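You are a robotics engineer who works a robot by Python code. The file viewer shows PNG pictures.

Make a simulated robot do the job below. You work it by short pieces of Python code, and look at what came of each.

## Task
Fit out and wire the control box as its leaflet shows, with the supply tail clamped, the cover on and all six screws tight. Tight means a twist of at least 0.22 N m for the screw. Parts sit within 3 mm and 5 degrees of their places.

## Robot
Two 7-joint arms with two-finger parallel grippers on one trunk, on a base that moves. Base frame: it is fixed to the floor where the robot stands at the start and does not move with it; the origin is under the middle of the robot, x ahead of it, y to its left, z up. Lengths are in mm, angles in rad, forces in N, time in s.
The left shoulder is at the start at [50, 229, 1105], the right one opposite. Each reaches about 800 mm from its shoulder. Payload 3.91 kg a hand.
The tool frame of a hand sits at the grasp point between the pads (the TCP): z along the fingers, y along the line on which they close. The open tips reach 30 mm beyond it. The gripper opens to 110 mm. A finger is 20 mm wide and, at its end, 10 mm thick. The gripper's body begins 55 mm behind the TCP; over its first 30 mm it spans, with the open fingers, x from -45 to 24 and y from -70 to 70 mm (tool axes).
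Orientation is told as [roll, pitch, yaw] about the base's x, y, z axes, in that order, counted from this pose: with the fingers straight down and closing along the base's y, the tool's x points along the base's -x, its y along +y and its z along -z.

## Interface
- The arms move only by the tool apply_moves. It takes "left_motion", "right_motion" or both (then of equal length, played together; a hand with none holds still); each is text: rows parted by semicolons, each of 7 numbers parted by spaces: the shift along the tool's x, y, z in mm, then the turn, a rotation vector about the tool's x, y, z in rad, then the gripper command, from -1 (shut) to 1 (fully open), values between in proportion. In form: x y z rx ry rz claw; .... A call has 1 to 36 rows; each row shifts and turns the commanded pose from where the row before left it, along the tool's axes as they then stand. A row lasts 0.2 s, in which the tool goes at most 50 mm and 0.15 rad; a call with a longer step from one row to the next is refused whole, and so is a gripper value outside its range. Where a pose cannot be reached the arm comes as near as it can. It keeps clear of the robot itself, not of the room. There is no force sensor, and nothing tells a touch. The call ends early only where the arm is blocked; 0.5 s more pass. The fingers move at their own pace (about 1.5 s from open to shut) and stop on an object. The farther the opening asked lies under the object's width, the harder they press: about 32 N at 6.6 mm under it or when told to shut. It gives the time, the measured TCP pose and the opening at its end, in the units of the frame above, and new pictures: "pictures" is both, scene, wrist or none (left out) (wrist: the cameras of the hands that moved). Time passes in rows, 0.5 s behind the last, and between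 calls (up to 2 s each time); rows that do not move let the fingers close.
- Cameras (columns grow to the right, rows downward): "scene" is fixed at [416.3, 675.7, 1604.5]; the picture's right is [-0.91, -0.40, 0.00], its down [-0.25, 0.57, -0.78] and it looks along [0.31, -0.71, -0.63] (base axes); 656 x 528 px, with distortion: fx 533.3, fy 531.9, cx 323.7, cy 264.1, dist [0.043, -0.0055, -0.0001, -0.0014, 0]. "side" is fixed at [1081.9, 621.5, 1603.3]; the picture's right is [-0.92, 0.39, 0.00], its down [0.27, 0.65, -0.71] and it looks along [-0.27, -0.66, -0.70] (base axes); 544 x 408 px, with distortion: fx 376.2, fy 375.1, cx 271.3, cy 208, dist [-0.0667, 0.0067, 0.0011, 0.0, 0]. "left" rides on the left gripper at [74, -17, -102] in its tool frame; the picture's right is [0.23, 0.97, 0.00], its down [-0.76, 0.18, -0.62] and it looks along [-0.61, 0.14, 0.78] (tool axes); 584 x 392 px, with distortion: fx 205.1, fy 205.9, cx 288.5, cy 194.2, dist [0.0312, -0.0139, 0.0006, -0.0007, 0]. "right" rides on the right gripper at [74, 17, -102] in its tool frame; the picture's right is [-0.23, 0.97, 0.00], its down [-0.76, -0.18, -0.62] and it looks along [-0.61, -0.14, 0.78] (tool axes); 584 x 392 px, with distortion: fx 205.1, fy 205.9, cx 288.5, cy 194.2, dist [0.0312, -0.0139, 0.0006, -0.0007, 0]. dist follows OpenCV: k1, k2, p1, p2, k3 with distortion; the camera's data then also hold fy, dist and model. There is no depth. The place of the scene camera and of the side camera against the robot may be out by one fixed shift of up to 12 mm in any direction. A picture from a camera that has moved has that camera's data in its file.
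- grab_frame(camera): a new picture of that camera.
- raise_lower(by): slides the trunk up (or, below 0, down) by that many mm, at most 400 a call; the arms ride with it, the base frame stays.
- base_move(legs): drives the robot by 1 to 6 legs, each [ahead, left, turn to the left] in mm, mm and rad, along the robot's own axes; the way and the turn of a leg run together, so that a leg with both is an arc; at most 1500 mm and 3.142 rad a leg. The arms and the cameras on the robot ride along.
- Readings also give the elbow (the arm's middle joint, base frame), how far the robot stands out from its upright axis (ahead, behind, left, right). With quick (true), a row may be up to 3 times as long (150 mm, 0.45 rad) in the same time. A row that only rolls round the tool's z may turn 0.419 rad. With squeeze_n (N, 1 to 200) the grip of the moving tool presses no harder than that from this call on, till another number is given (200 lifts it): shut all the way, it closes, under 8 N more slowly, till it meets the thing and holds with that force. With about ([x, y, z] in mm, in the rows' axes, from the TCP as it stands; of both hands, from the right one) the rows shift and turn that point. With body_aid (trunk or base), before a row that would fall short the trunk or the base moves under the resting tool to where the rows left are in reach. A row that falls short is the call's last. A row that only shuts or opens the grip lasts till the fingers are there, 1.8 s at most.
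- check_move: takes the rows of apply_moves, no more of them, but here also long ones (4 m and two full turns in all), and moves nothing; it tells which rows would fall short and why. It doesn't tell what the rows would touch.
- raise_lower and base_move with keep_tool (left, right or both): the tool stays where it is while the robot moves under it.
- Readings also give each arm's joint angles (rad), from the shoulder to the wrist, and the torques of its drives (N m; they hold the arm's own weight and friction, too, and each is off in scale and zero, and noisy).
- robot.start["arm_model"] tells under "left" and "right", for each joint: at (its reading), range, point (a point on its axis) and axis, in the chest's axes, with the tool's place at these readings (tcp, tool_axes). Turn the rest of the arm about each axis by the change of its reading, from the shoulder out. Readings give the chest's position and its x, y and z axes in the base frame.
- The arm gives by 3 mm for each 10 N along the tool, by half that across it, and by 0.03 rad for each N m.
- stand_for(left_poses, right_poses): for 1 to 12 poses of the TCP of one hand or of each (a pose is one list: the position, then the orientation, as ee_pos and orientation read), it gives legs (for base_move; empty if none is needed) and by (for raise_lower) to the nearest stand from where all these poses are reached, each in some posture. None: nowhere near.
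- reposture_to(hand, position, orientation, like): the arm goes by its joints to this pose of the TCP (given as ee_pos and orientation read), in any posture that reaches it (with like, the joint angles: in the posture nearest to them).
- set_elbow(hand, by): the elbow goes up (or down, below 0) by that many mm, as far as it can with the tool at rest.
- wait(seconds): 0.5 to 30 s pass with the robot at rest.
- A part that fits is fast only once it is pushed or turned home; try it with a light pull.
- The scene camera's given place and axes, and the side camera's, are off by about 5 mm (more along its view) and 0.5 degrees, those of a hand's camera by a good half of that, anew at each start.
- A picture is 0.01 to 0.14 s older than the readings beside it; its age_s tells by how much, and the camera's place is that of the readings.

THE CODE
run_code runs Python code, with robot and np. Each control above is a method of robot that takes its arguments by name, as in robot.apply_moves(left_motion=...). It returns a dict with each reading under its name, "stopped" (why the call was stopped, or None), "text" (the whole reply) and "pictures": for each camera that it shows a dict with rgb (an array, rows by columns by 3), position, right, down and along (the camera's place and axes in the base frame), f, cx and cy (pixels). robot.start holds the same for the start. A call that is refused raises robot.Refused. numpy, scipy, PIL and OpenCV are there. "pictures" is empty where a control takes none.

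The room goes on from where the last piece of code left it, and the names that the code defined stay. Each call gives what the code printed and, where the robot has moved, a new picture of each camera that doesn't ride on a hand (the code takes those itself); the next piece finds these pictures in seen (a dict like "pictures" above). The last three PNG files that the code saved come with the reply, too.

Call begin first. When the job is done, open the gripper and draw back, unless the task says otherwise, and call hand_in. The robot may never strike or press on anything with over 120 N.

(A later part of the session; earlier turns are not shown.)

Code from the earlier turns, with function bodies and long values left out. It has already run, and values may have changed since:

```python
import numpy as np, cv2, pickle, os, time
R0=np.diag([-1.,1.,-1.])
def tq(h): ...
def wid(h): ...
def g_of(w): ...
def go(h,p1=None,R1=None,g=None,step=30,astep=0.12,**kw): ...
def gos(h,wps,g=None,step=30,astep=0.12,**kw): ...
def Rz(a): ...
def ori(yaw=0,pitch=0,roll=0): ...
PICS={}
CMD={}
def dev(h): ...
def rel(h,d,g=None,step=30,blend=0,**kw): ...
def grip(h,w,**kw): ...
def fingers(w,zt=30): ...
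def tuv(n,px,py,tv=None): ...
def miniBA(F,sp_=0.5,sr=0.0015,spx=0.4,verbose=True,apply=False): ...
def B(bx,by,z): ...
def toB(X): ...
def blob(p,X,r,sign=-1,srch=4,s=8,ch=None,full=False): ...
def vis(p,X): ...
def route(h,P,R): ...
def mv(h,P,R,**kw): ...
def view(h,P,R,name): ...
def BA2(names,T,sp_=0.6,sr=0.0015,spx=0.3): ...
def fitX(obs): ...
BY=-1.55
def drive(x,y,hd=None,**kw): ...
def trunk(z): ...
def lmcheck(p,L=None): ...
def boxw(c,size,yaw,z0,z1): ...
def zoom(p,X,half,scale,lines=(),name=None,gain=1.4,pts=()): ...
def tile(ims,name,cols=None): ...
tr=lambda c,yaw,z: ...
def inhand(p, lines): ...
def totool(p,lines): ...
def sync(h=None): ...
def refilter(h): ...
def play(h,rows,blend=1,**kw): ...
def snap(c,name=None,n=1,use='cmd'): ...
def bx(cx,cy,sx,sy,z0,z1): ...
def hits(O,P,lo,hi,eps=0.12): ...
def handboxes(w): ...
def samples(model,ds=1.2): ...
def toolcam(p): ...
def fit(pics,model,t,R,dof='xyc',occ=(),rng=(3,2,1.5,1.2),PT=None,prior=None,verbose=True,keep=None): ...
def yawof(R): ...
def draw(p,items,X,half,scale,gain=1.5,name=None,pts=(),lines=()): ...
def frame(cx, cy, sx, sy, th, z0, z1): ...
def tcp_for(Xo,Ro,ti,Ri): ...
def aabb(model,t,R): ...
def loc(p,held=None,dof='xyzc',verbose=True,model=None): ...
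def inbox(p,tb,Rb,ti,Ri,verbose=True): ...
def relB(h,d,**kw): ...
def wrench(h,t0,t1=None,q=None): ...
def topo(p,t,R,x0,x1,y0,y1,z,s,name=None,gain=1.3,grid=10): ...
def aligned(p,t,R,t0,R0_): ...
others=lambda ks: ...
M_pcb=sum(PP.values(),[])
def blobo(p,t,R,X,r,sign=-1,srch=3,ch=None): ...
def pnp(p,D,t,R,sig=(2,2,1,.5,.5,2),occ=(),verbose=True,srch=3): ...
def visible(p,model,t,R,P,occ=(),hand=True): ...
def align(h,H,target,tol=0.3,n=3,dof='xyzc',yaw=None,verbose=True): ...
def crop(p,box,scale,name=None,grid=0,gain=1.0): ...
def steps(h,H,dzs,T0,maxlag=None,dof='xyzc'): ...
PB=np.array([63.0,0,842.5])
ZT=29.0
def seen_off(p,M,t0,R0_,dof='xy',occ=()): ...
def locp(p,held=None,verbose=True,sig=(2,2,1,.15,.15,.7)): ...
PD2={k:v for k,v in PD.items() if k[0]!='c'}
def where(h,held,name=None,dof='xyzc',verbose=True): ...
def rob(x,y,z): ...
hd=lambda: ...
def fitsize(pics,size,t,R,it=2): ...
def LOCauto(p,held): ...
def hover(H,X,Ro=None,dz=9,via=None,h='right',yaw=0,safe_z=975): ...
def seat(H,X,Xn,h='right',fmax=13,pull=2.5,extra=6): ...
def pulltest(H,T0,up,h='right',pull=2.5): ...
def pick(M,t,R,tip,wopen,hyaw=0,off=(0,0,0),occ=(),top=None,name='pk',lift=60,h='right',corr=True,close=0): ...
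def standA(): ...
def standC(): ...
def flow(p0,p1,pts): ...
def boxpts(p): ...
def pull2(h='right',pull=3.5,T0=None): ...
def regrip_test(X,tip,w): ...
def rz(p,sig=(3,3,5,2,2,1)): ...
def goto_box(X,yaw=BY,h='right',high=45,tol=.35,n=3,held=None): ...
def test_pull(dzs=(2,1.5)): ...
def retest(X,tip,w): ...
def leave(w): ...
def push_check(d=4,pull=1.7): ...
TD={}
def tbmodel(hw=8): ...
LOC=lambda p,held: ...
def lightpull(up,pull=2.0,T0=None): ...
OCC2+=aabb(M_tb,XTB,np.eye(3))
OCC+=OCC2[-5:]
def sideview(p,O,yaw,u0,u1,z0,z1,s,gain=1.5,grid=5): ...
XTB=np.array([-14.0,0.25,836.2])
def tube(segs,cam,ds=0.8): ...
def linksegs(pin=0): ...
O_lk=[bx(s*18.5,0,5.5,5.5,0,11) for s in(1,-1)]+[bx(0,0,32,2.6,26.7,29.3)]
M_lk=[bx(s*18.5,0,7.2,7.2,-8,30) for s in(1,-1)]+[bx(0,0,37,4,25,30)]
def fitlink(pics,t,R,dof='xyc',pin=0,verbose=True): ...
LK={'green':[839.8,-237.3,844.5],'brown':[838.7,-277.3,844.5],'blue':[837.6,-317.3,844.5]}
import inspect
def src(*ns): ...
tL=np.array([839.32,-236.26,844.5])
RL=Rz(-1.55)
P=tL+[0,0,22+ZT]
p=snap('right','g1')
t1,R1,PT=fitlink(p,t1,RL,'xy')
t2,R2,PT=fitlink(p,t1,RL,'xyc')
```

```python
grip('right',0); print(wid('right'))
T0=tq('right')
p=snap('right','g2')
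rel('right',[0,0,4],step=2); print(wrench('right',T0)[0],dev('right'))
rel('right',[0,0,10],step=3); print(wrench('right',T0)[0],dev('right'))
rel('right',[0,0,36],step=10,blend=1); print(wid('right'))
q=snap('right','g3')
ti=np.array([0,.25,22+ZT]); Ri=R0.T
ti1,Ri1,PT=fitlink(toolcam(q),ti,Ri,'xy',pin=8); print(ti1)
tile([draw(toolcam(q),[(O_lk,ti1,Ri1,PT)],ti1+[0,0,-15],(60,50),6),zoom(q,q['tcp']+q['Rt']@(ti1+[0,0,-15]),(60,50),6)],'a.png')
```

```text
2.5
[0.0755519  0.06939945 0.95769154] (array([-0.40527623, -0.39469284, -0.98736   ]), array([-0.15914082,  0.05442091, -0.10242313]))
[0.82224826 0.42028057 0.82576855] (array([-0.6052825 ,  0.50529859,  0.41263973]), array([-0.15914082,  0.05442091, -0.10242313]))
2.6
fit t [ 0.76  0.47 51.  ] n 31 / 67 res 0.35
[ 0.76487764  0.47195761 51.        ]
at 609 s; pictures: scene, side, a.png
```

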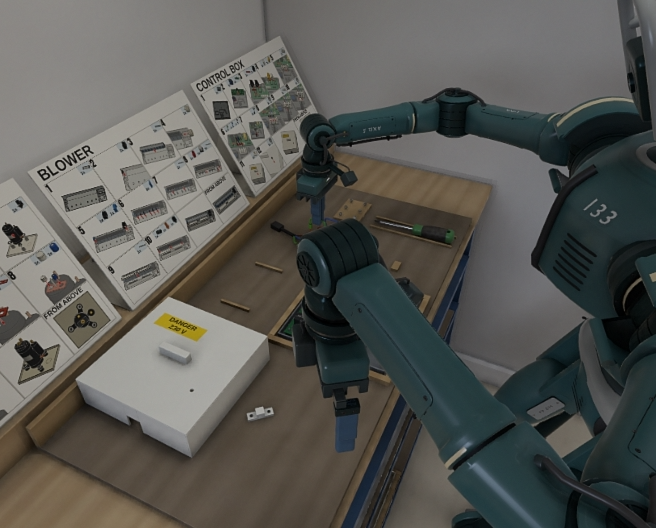

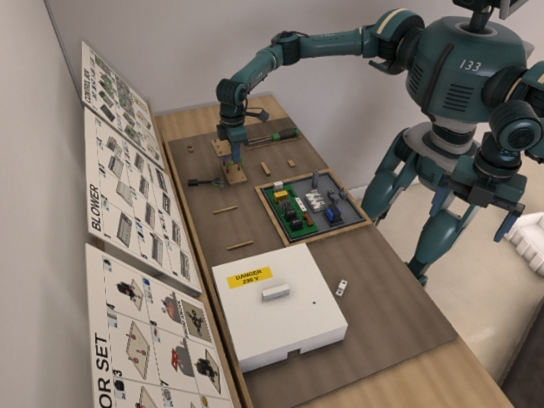

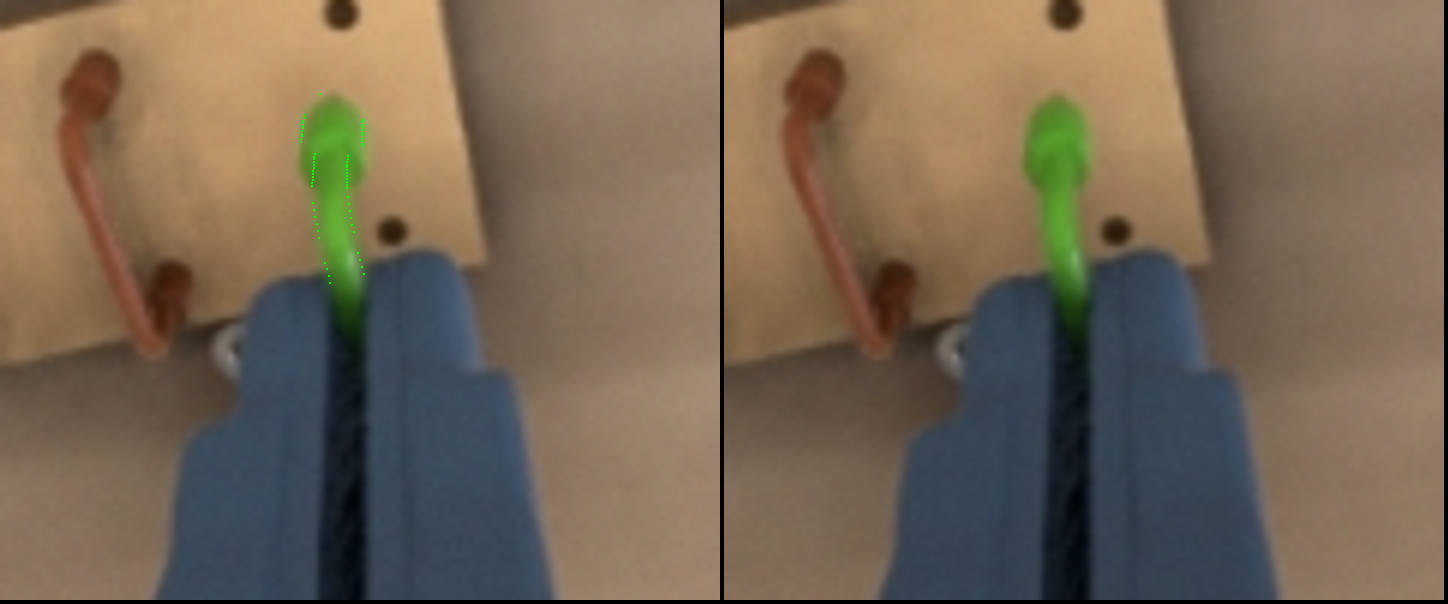

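```python
BD={}
for k,(X,r,sg,ch) in PD2.items(): BD[k]=(X+PB-[0,0,850],r,sg,ch)
for k,(X,r,sg,ch) in TD.items(): BD[k]=(X+XTB-[0,0,850],r,sg,ch)
Z850=np.array([0,0,850.])
def locb(p,held=None,verbose=True,sig=(2,2,1,.15,.15,.7),D=None):
    occ=[(lo+PB-Z850,hi+PB-Z850) for lo,hi in M_pcb]+[(lo-Z850,hi-Z850) for lo,hi in OCC2 if not(abs(lo[2]-835.4)<.1 and abs(lo[0]+32.6)<.1)]
    if held is not None:
        m,ti,Ri=held; occ+=aabb(m,toB(p['tcp']+p['Rt']@ti)-Z850,Rz(BY).T@p['Rt']@Ri)
    t,R=pnp(p,D or BD,B(0,0,850),Rz(BY),sig=sig,occ=occ,verbose=verbose); return t-R@Z850,R
LOC=locb
# the holder's holes against the pins
for X in ([838.7+18.5,-238,844.5],[838.7-18.5,-237,844.5]):
    o=blob(q,X,2.2,full=True); print(o[1].round(2),o[2])
print(PICS['g2']['tcp'],q['tcp'])
H=([(np.array([14.9,-3.6,-3]),np.array([22.1,3.6,30.])),(np.array([-22.1,-3.6,-3]),np.array([-14.9,3.6,30.])),M_lk[2]],np.array([0.6,0.35,51.]),R0.T)
XT=np.array([14.55,-17.7,854.2])
P,R=tcp_for(B(*XT)+[0,0,18],Rz(BY),H[1],H[2]); print(P)
gos('right',[(CMD['right'][0]*[1,1,0]+[0,0,975],R),([P[0],P[1],975],R)],step=25)
go('right',P+[0,0,15],R,step=12)
p,X,Rn=where('right',H,'g4')
zoom(p,B(*XT),(90,70),5,name='a.png')
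```

```text
[ 858.56 -238.1   844.5 ] 16.03932
[ 821.51 -236.98  844.5 ] 23.579544
[ 838.74422528 -237.46425185  895.60988791] [ 838.77140703 -237.70117322  945.1723887 ]
[694.55078854 -71.75447175 923.2       ]
pnp 11 marks, shift [-0.65 -0.43  0.25 -0.   -0.02  0.1 ] max res 0.09 []
part [ 15.33 -16.95 886.93] yaw -0.12 | true-cmd [ 0.81  0.62 -0.28] true-meas [ 0.01 -0.19 -0.07] w 2.6
at 613 s; pictures: scene, side, a.png
```

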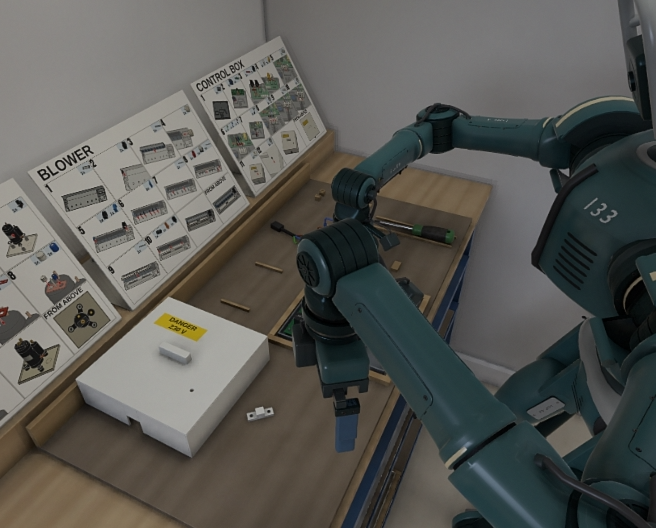

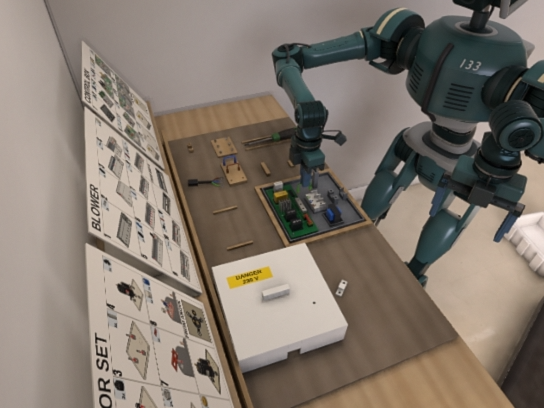

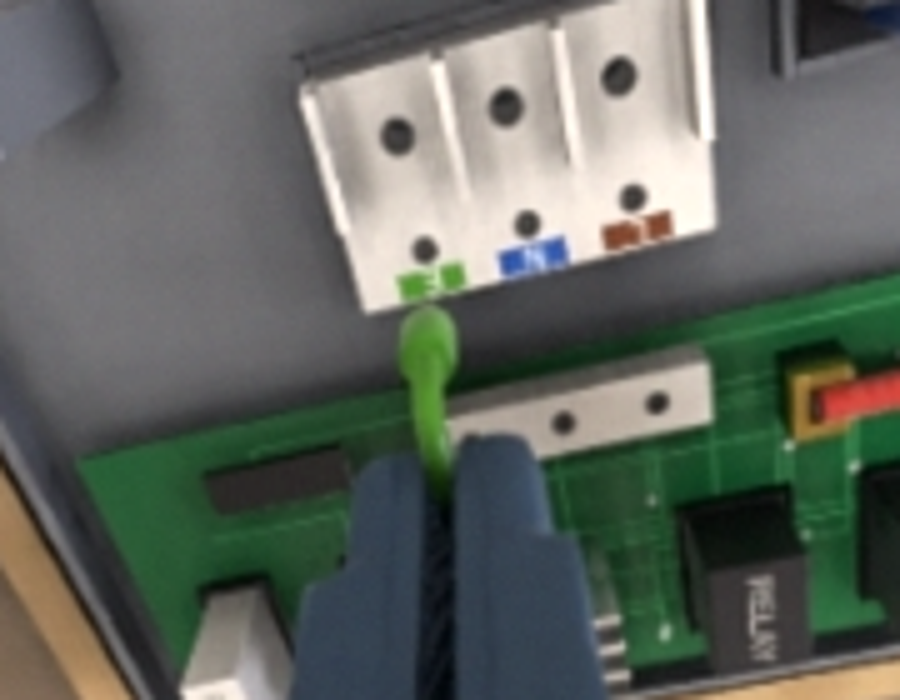

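```python
def circ(c,r,n=24,ax=None):
    a=np.linspace(0,2*np.pi,n+1); return np.array(c,float)+r*np.c_[np.cos(a),np.sin(a),0*a]
pt=toolcam(PICS['g4']); p3=toolcam(PICS['g3']); p2=toolcam(PICS['g2'])
ims=[]
for pp in (p2,p3,pt):
  for dx in (-1.3,0.7):
    L=[(circ([18.5+dx,.35,51],3.6),(255,0,0)),(circ([18.5+dx,.35,40],3.6),(255,255,0)),(circ([18.5+dx,.35,59],1.8),(0,255,255))]
    ims.append(zoom(pp,[18.5,.35,42],(16,22),14,lines=L))
tile(ims,'a.png',cols=3)
```

```text
at 613 s; pictures: a.png
```

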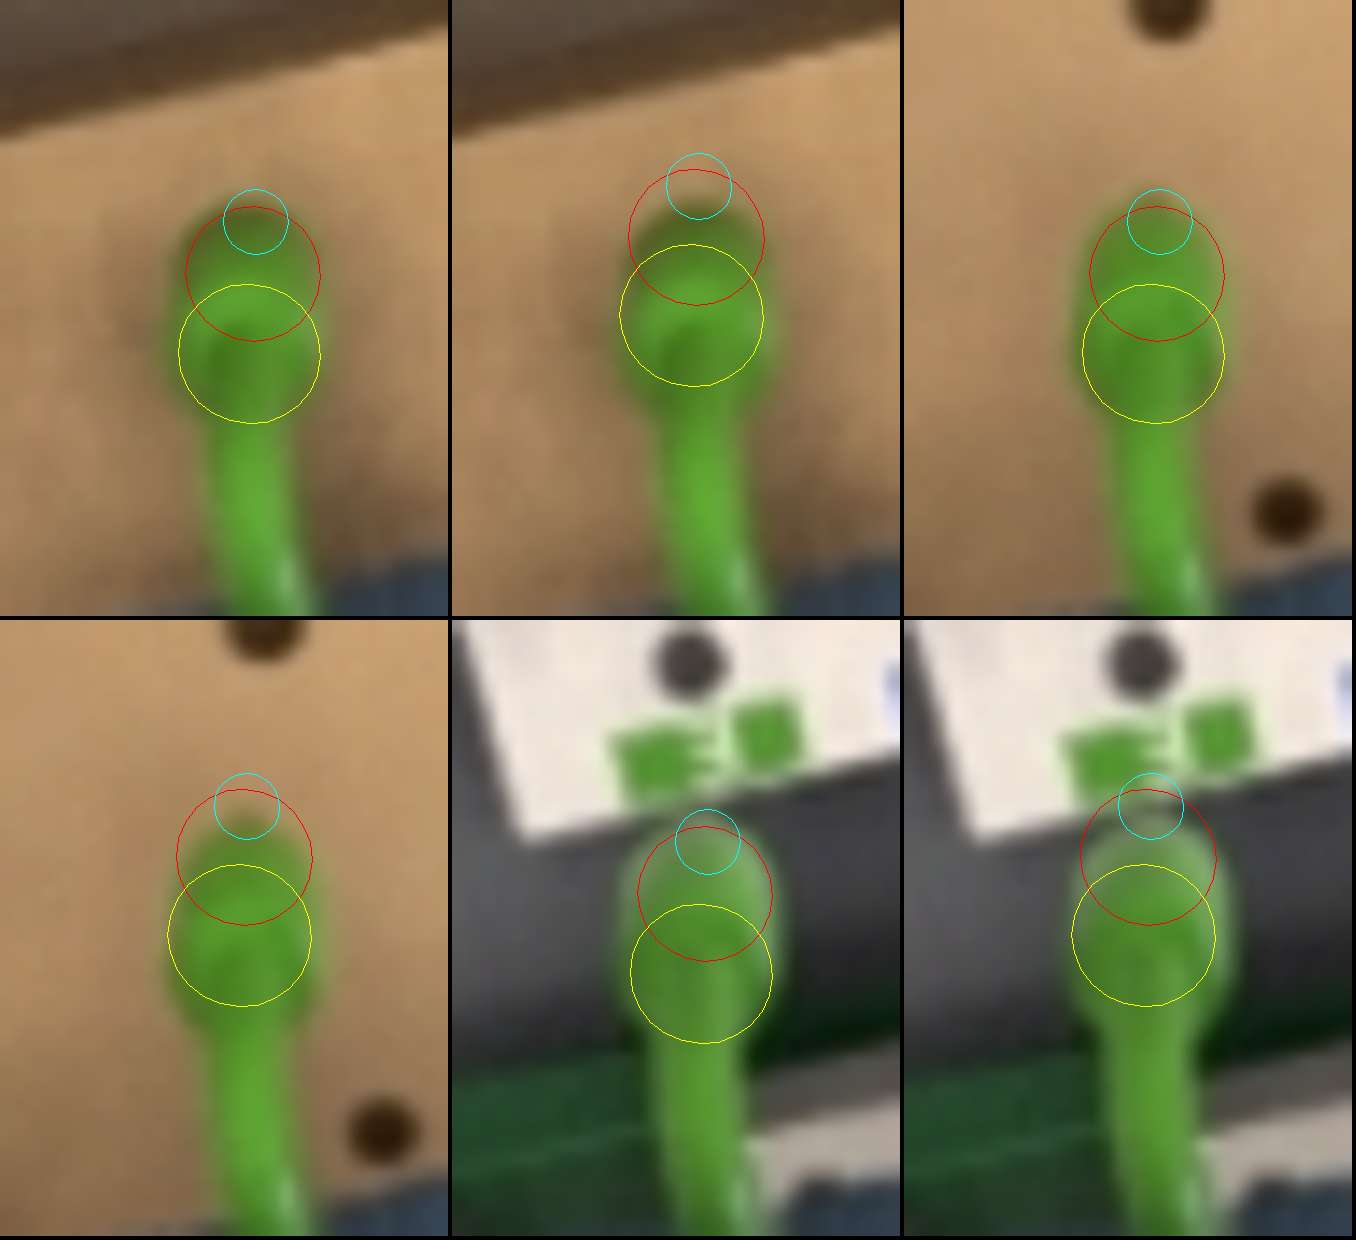

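```python
H=(H[0],np.array([-1.2,0.3,51.]),R0.T)
p,X,Rn=where('right',H)
relB('right',XT+[0,0,14]-X,step=6)
p,X,Rn=align('right',H,XT+[0,0,14],yaw=0)
T0=tq('right')
p,X,Rn=steps('right',H,[-2,-2,-2,-2],T0,maxlag=1.6)
zoom(p,B(-4,-17.7,860),(50,50),8,name='a.png')
```

```text
pnp 11 marks, shift [-0.65 -0.44  0.25 -0.   -0.02  0.1 ] max res 0.09 []
part [ 17.13 -17.01 886.93] yaw -0.11 | true-cmd [ 0.82  0.62 -0.28] true-meas [ 0.01 -0.19 -0.07] w 2.6
pnp 8 marks, shift [-1.15 -0.01  0.19 -0.    0.01  0.11] max res 0.13 []
part [ 14.93 -18.11 868.58] yaw -0.13 | true-cmd [1.16 0.2  0.1 ] true-meas [ 0.85 -0.64 -1.42] w 2.6
pnp 8 marks, shift [-1.07 -0.34  0.05  0.    0.03  0.1 ] max res 0.25 []
part [ 14.38 -17.44 868.35] yaw -0.12 | true-cmd [0.97 0.47 0.26] true-meas [ 1.1  -0.04 -1.35] w 2.6
pnp 8 marks, shift [-0.88 -0.77 -0.13 -0.    0.01  0.06] max res 0.11 []
dz -2 part [ 14.37 -17.15 866.38] yaw -0.08 lag [0.99 0.76 0.28] F [-0.2 -0.3 -0.4] M [ 0.16 -0.07  0.08] w 2.6 measz 0.8
pnp 8 marks, shift [-0.92 -0.61  0.09 -0.    0.    0.04] max res 0.19 []
dz -2 part [ 14.46 -17.09 863.88] yaw -0.06 lag [ 1.09  0.81 -0.22] F [ 0.2  0.  -0.8] M [0.09 0.03 0.09] w 2.6 measz -0.6
pnp 8 marks, shift [-1.09 -0.53  0.2  -0.    0.    0.06] max res 0.19 []
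dz -2 part [ 14.49 -17.07 861.72] yaw -0.08 lag [ 1.12  0.83 -0.38] F [-0.3 -0.4 -0.4] M [ 0.19 -0.06  0.07] w 2.6 measz -0.9
pnp 8 marks, shift [-0.87  0.08 -0.09 -0.01  0.02  0.02] max res 0.16 []
dz -2 part [ 14.5  -18.07 860.3 ] yaw -0.03 lag [ 1.06 -0.2   0.2 ] F [-1.7 -3.7 -0.7] M [ 0.61 -0.24 -0.02] w 2.6 measz 0.6
at 617 s; pictures: scene, side, a.png
```

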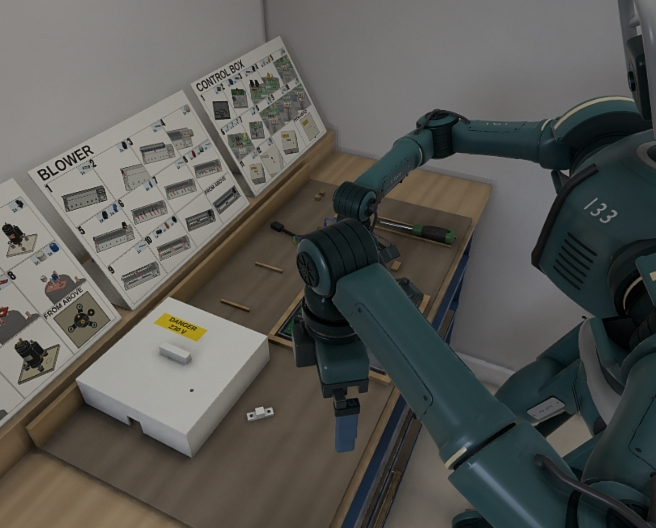

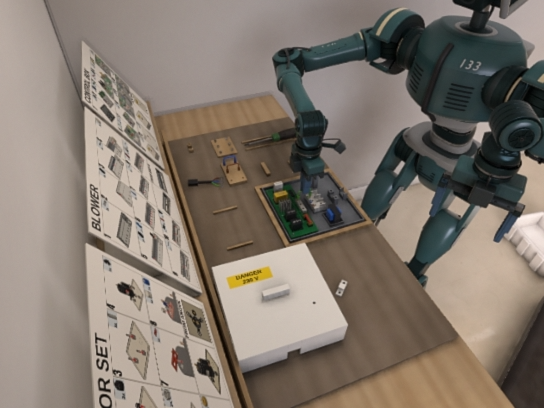

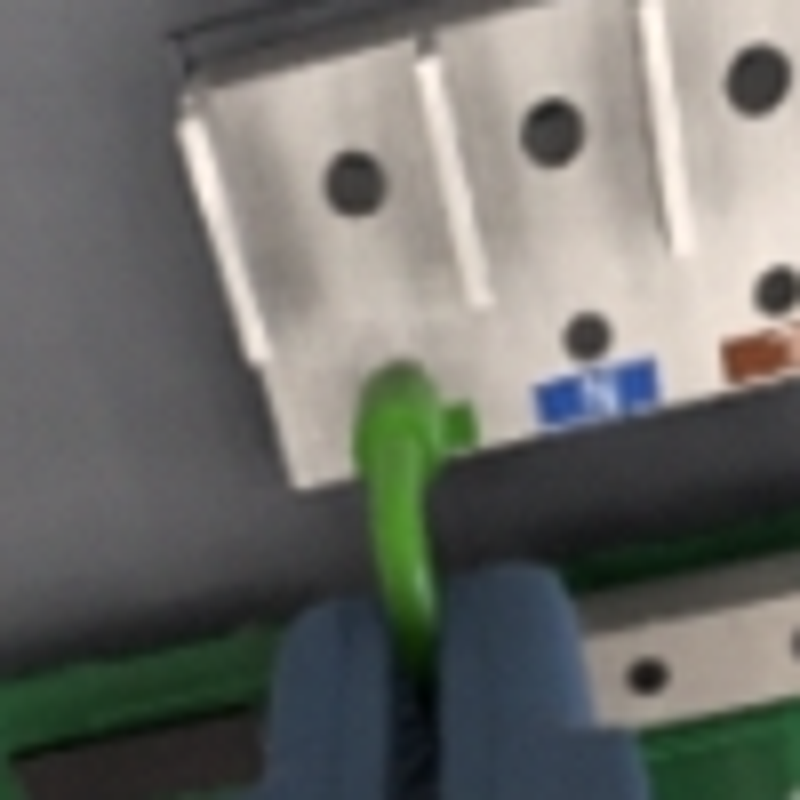

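```python
LOC=lambda p,held=None: locb(p,held,False)
p,Xc,T0_,gone=seat(H,XT,X,fmax=12,extra=5)
tile([zoom(p,B(-4,-17.7,860),(50,50),8),zoom(toolcam(p),[18.5,.35,42],(16,22),14,lines=[(circ([17.3,.3,51],3.9),(255,0,0))])],'a.png')
```

```text
down 2.0 part [ 14.23 -18.24 858.  ] yaw -0.06 lagm -0.9 F [ 1.7  2.8 -0.8] M [-0.43  0.21  0.09]
down 4.0 part [ 14.17 -18.22 855.75] yaw -0.09 lagm -0.5 F [1.1 2.8 0.6] M [-0.5   0.13  0.06]
down 6.0 part [ 14.54 -17.73 854.76] yaw -0.09 lagm 2.0 F [ 0.8  1.7 -2.1] M [-0.01  0.27  0.13]
down 8.0 part [ 14.44 -17.75 854.99] yaw -0.06 lagm 4.0 F [ 1.7  4.5 -6. ] M [-0.49  0.24  0.13]
down 10.0 part [ 14.44 -17.72 854.98] yaw -0.07 lagm 6.0 F [  1.3   4.8 -10.9] M [-0.47  0.01  0.13]
at 619 s; pictures: scene, side, a.png
```

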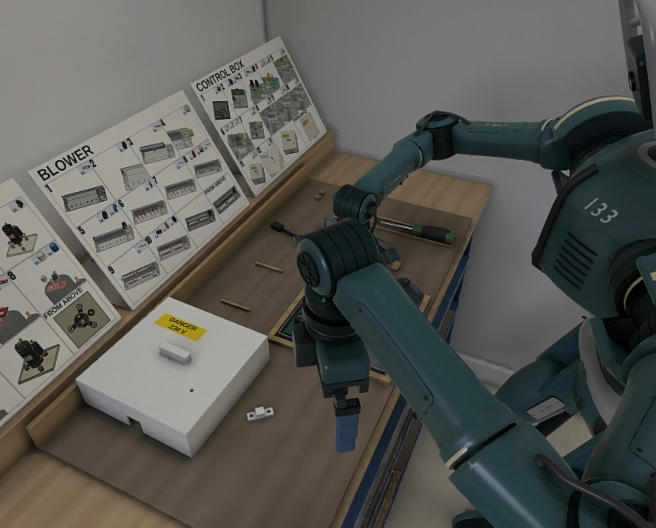

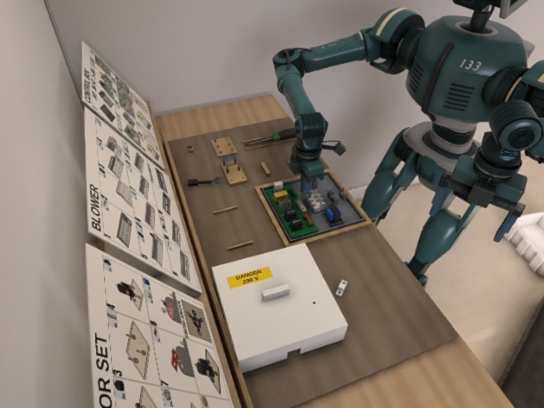

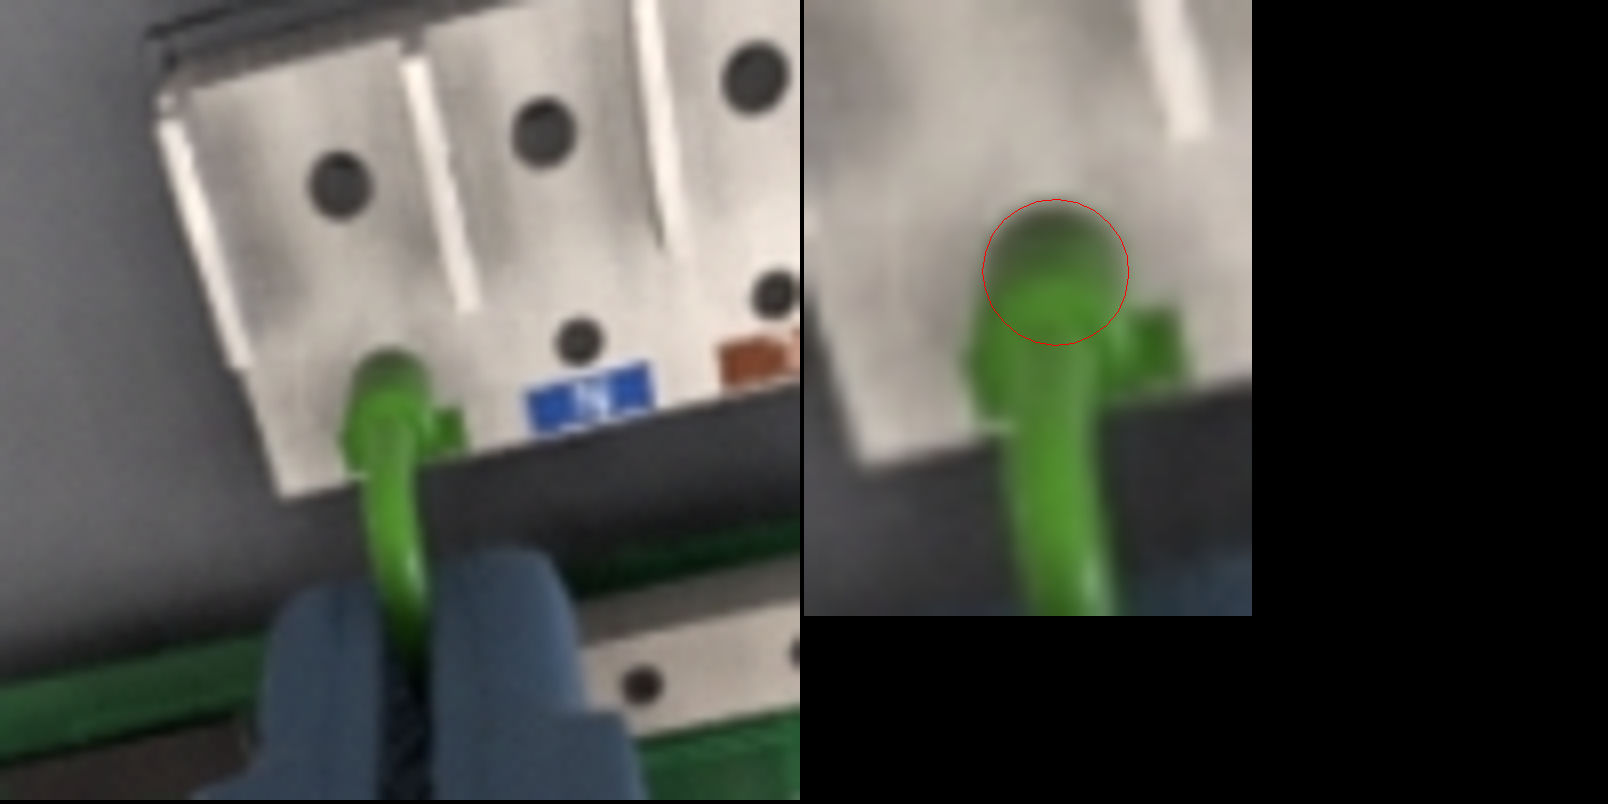

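```python
def pulltest2(H,up,T0,pull=2.0):
    p,X0,_=where('right',H,verbose=False)
    rel('right',[0,0,up],step=3); p,X1,_=where('right',H,verbose=False); print('neutral',(X1-X0).round(2),wrench('right',T0)[0].round(1),'lag',(p['true']-p['cmd'][0]).round(1))
    rel('right',[0,0,pull],step=2); p,X2,_=where('right',H,verbose=False); print('pull',(X2-X0).round(2),wrench('right',T0)[0].round(1),'lag',(p['true']-p['cmd'][0]).round(1))
    rel('right',[0,0,-pull-3.5],step=2); p,X3,_=where('right',H,verbose=False); print('push',(X3-X0).round(2),wrench('right',T0)[0].round(1))
    rel('right',[0,0,3],step=3)
print((p['true']-p['cmd'][0]).round(2))
pulltest2(H,(p['true']-p['cmd'][0])[2]-.2,T0_)
```

```text
[1.07 0.03 4.88]
neutral [ 0.08  0.06 -0.15] [-0.3  1.3 -1.2] lag [1.1 0.2 0. ]
pull [-0.01  0.03  0.14] [0.1 0.6 4.3] lag [ 1.   0.2 -1.7]
push [-0.    0.02  0.01] [ 2.2  5.2 -9.8]
at 621 s; pictures: scene, side
```

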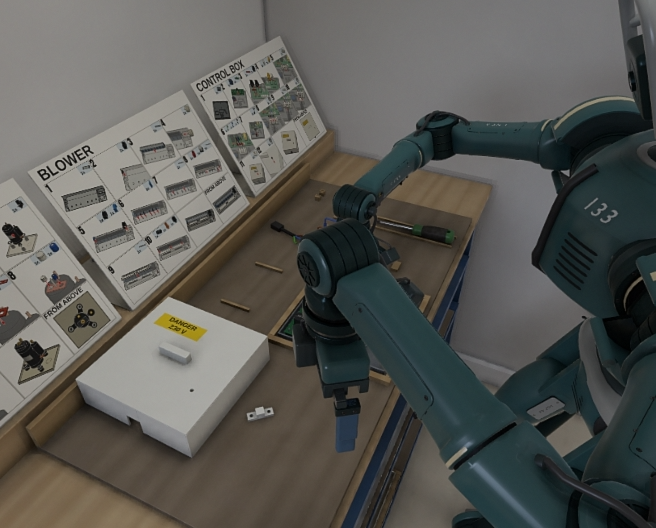

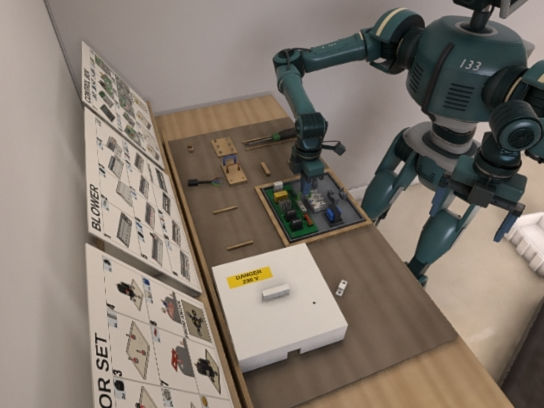

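```python
grip('right',8); print(wid('right')); rel('right',[0,0,45],step=8,blend=1)
p=snap('right','g9'); im0=zoom(p,B(14,-17.7,865),(50,50),6)
OCC2+=aabb(H[0],XT,np.eye(3)); OCC+=aabb(H[0],XT,np.eye(3))
def picklink(nm):
    t=np.array(LK[nm])+[.2,-.2,0]; P=t+[0,0,22+ZT]
    c=CMD['right'][0]; gos('right',[([c[0],c[1],975],ori(-1.55)),([P[0],P[1],975],ori(-1.55))],step=25,g=g_of(14))
    go('right',P+[0,0,14],step=10); go('right',P,step=5)
    for i in range(3):
        p=snap('right'); t1,R1,PT=fitlink(p,t,RL,'y'); e=(t1-p['tcp'])[1]+.3; print('ey',e)
        if abs(e)<.5: break
        rel('right',[0,e*.9,0],step=2)
    grip('right',0); p2=snap('right',nm+'2'); print('width',wid('right'))
    rel('right',[0,0,14],step=3); rel('right',[0,0,36],step=10,blend=1); q=snap('right',nm+'3'); print('width',wid('right'))
    hs=[blob(q,t+RL@np.array([s*18.5,0,0]),2.2,full=True)[1] for s in(1,-1)]
    c=np.mean(hs,0); d=p2['Rt'].T@(c-p2['tcp']); print('holes',np.round(hs,2),'in hand by holes',d.round(2))
    ims=[zoom(toolcam(q),[18.5,.35,42],(16,22),14,lines=[(circ([18.5+d[0],.3,51],3.6),(255,0,0)),(circ([18.5+d[0],.3,40],3.6),(255,255,0)),(circ([18.5+d[0],.3,59],1.8),(0,255,255))])]
    return d,ims
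d,ims=picklink('blue'); tile([im0]+ims,'a.png')
```

```text
7.1
fit t [ 837.81 -317.05  844.5 ] n 79 / 130 res 0.29
ey 0.6759546554579174
fit t [ 837.81 -317.16  844.5 ] n 89 / 145 res 0.25
ey -0.25824681233843877
width 2.2
width 2.2
holes [[ 856.12 -318.81  844.5 ]
 [ 818.73 -317.69  844.5 ]] in hand by holes [ 0.44 -1.71 50.77]
at 633 s; pictures: scene, side, a.png
```

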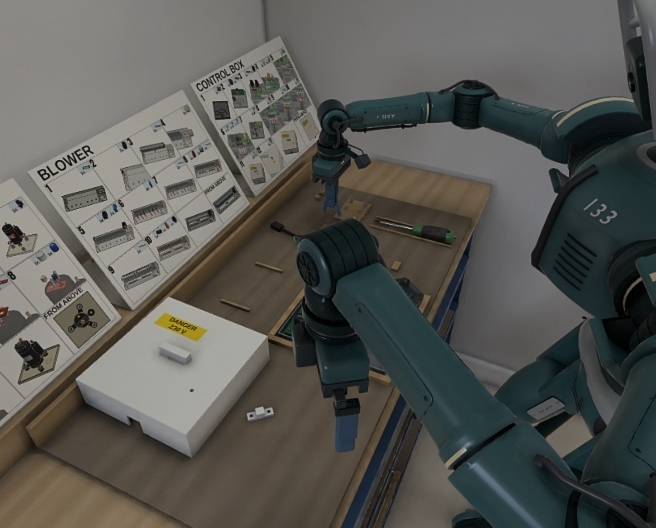

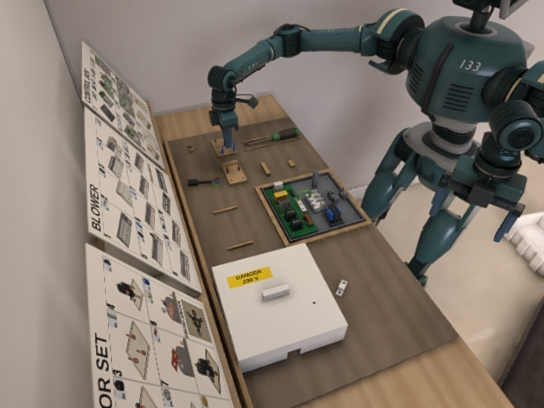

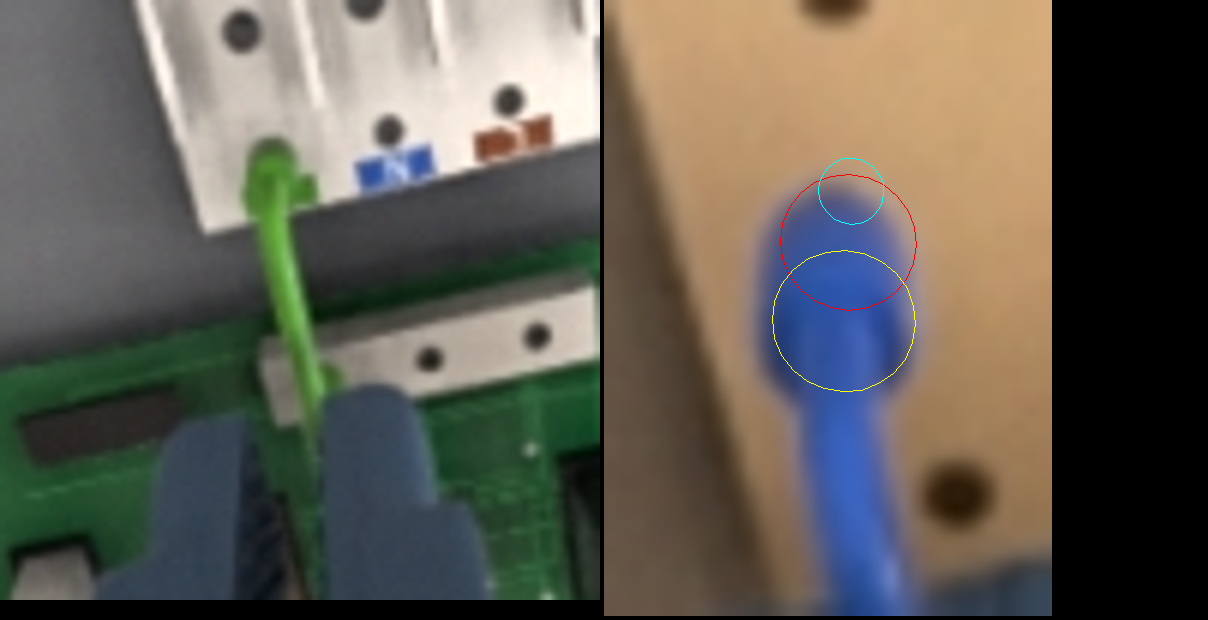

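```python
def ferr(pp,dx,ys,name=None):
    L=[(circ([18.5+dx,ys[1],51],3.8),(255,0,0)),(circ([18.5+dx,ys[0],40],3.8),(255,255,0)),(circ([18.5+dx,ys[2],59],1.8),(0,255,255))]
    return zoom(toolcam(pp),[18.5,.35,42],(16,22),14,lines=L,name=name)
XT=np.array([14.55,0.28,854.2])
H=(H[0],np.array([-.1,-.5,51.]),R0.T)
P,R=tcp_for(B(*XT)+[0,0,14],Rz(BY),H[1],H[2])
gos('right',[(CMD['right'][0]*[1,1,0]+[0,0,975],R),([P[0],P[1],975],R)],step=25)
go('right',P+[0,0,22],R,step=12)
p,X,Rn=where('right',H,'b4')
tile([ferr(PICS['g3'],-1.3,(.3,.3,.3)),ferr(PICS['blue3'],-.1,(-.15,-.45,-.7)),ferr(p,-.1,(-.15,-.45,-.7))],'a.png',cols=3)
```

```text
part [ 14.73   0.86 889.84] yaw -0.12 | true-cmd [ 0.21  0.54 -0.35] true-meas [-0.4   0.72  0.14] w 2.2
at 637 s; pictures: scene, side, a.png
```

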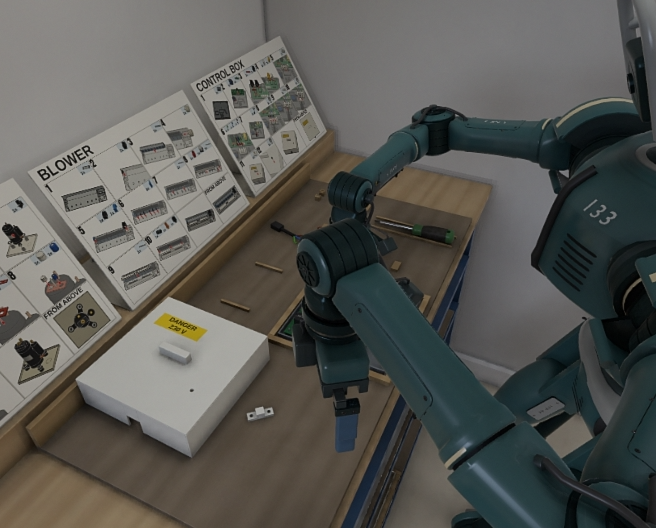

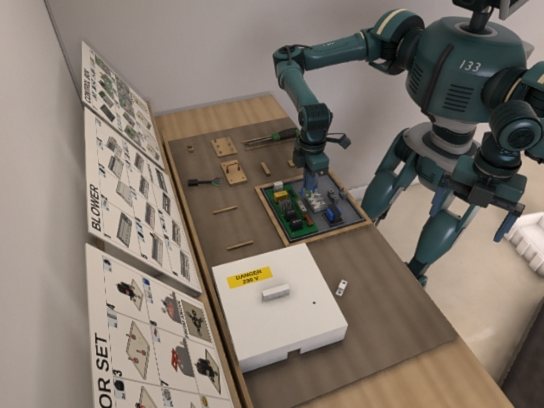

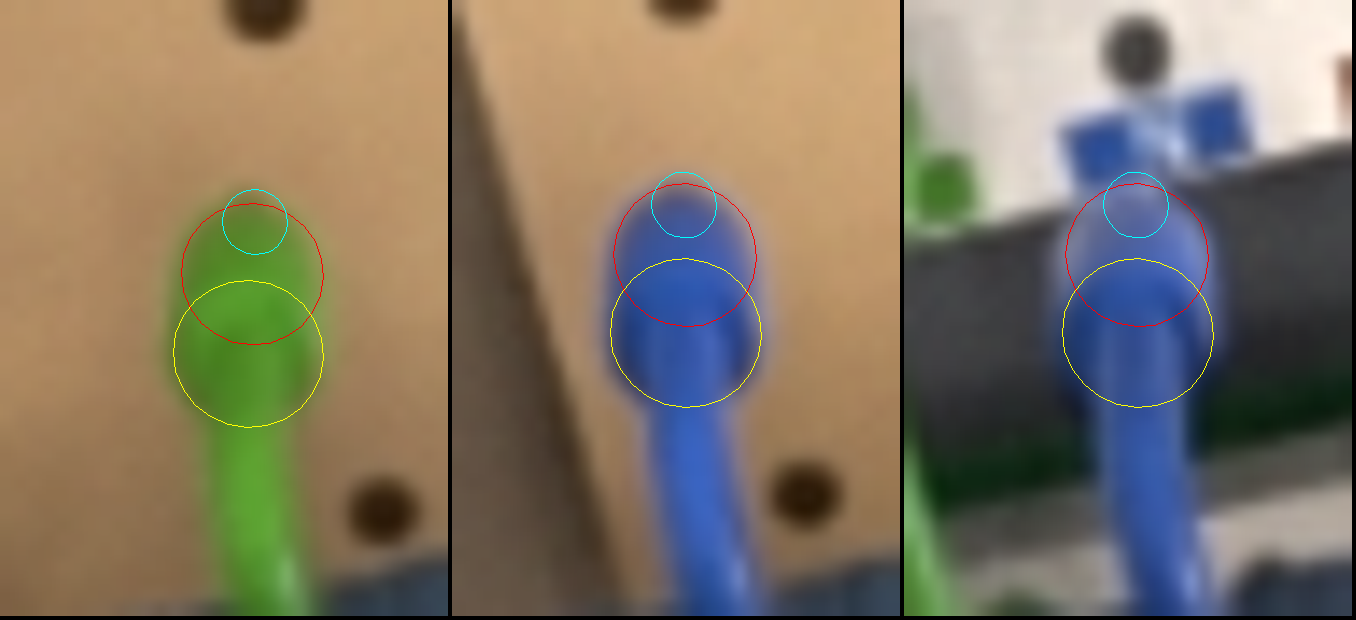

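```python
H=(H[0],np.array([-.2,-.6,51.]),R0.T)
def insertlink(H,XT):
    p,X,Rn=where('right',H)
    relB('right',XT+[0,0,11]-X,step=6)
    p,X,Rn=align('right',H,XT+[0,0,11],yaw=0)
    return seat(H,XT,X,fmax=10,extra=5.5)
p,Xc,T0_,gone=insertlink(H,XT)
tile([zoom(p,B(-4,XT[1],860),(50,50),8),ferr(p,-.2,(.3,.3,.3))],'a.png')
```

```text
part [ 14.83   0.75 889.86] yaw -0.13 | true-cmd [ 0.2   0.53 -0.33] true-meas [-0.41  0.72  0.16] w 2.2
part [ 14.55   0.06 864.62] yaw -0.07 | true-cmd [ 0.2   0.32 -0.91] true-meas [-0.2  -0.56 -0.08] w 2.2
down 2.0 part [ 14.99   0.24 864.13] yaw -0.10 lagm 0.6 F [-0.3  0.  -2.3] M [ 0.13 -0.22 -0.03]
down 4.0 part [ 14.46   1.13 861.46] yaw -0.02 lagm 0.6 F [-2.  -2.9 -1.5] M [ 0.66 -0.54 -0.07]
down 6.0 part [ 14.31   0.85 859.86] yaw -0.10 lagm 0.8 F [-3.  -2.8 -3.2] M [ 0.63 -0.4  -0.09]
down 8.0 part [ 14.36   0.09 857.55] yaw -0.07 lagm 0.6 F [-1.3 -2.  -1.6] M [ 0.31 -0.36 -0.1 ]
down 10.0 part [ 14.4    0.13 855.7 ] yaw -0.09 lagm 0.6 F [-0.6 -0.8 -2.4] M [ 0.2  -0.24 -0.04]
down 12.0 part [ 14.58   0.08 854.2 ] yaw -0.13 lagm 0.1 F [-1.6 -1.3 -4.1] M [ 0.35 -0.32 -0.02]
down 14.0 part [ 14.89   0.13 853.49] yaw -0.12 lagm 1.9 F [ -0.3   1.2 -10.7] M [ 0.03 -0.33 -0.01]
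at 642 s; pictures: scene, side, a.png
```

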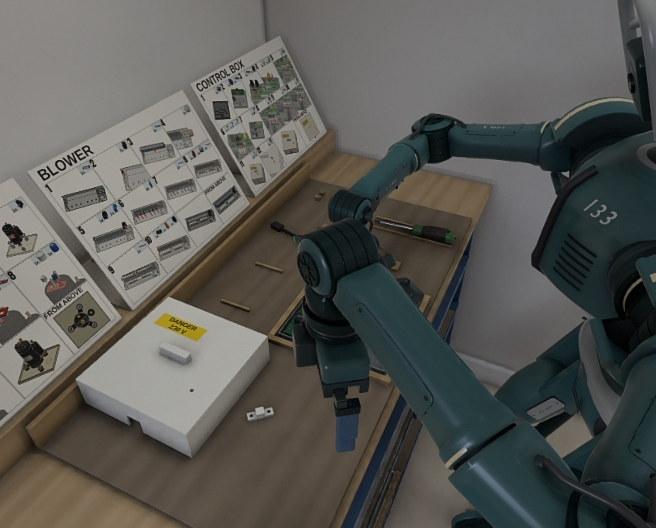

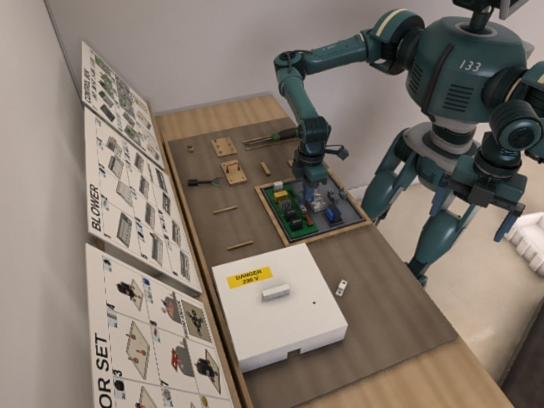

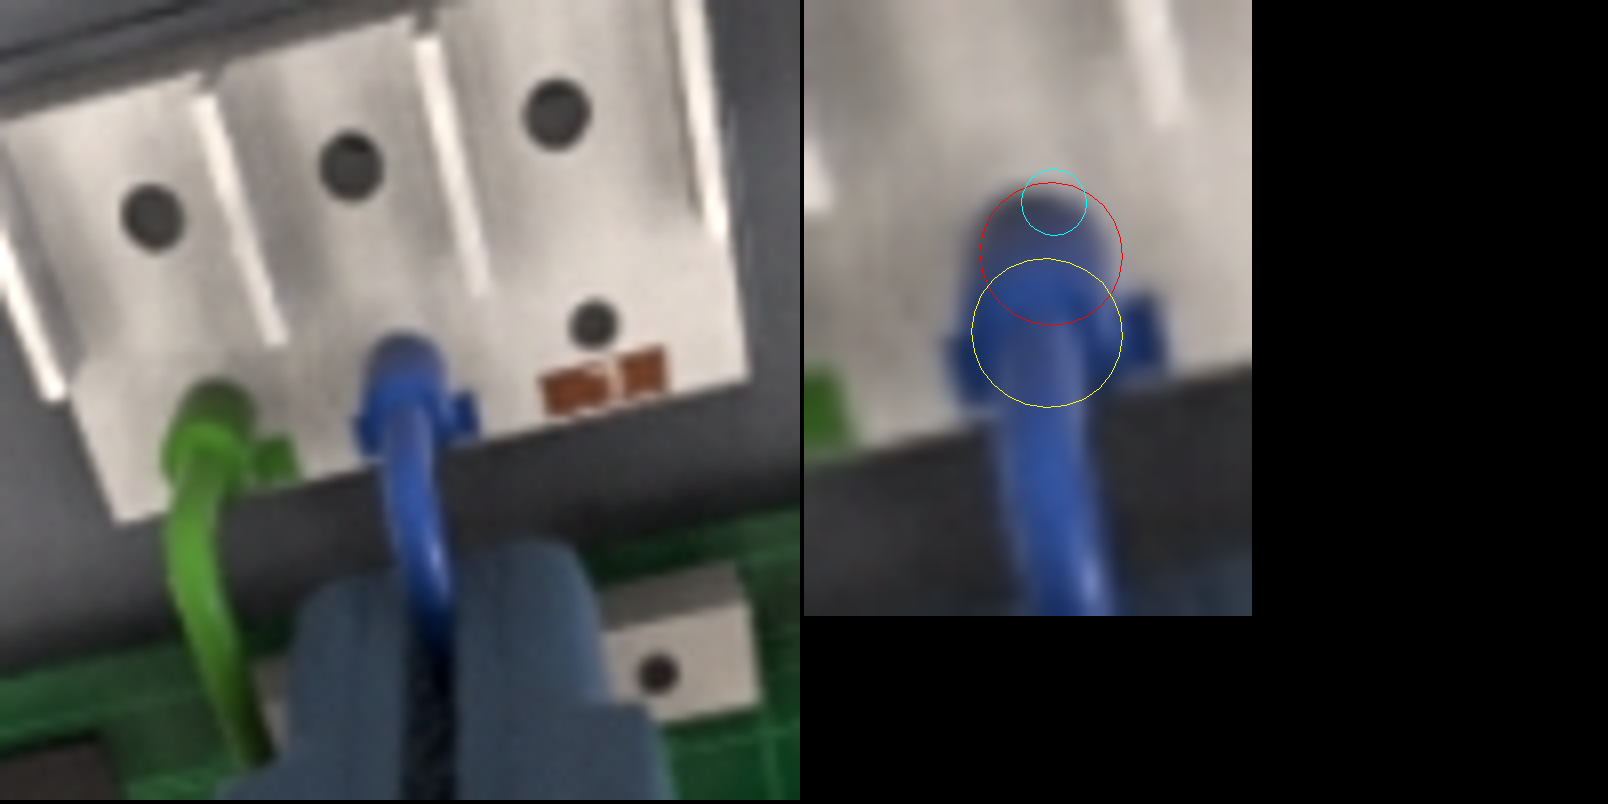

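```python
p,X,Rn=steps('right',H,[-2],T0_)
pulltest2(H,(p['true']-p['cmd'][0])[2]-.1,T0_)
grip('right',7); print(wid('right')); rel('right',[0,0,45],step=8,blend=1)
p=snap('right','b9'); im0=zoom(p,B(14,-9,865),(50,50),6)
OCC2+=aabb(H[0],XT,np.eye(3)); OCC+=aabb(H[0],XT,np.eye(3))
d,ims=picklink('brown'); tile([im0,ferr(PICS['brown3'],d[0],(.3,.3,.3))],'a.png')
```

```text
dz -2 part [ 14.82   0.14 853.77] yaw -0.12 lag [0.36 0.26 4.23] F [ -0.3   1.2 -13.1] M [ 0.17 -0.38  0.04] w 2.2 measz 3.9
neutral [-0.   -0.01  0.02] [-2.9 -0.1 -3.5] lag [0.4 0.4 0.1]
pull [-0.14 -0.03  0.51] [-2.4  1.5  0.9] lag [ 0.3  0.4 -1.4]
push [-0.08  0.23  0.32] [ -0.8   0.7 -10.7]
7.1
fit t [ 838.88 -278.21  844.5 ] n 76 / 144 res 0.29
ey -0.5187593447403855
fit t [ 838.89 -277.86  844.5 ] n 72 / 144 res 0.31
ey 0.2057048424697882
width 2.5
width 2.5
holes [[ 858.57 -278.38  844.5 ]
 [ 821.38 -277.32  844.5 ]] in hand by holes [-1.07 -0.09 51.16]
at 657 s; pictures: scene, side, a.png
```

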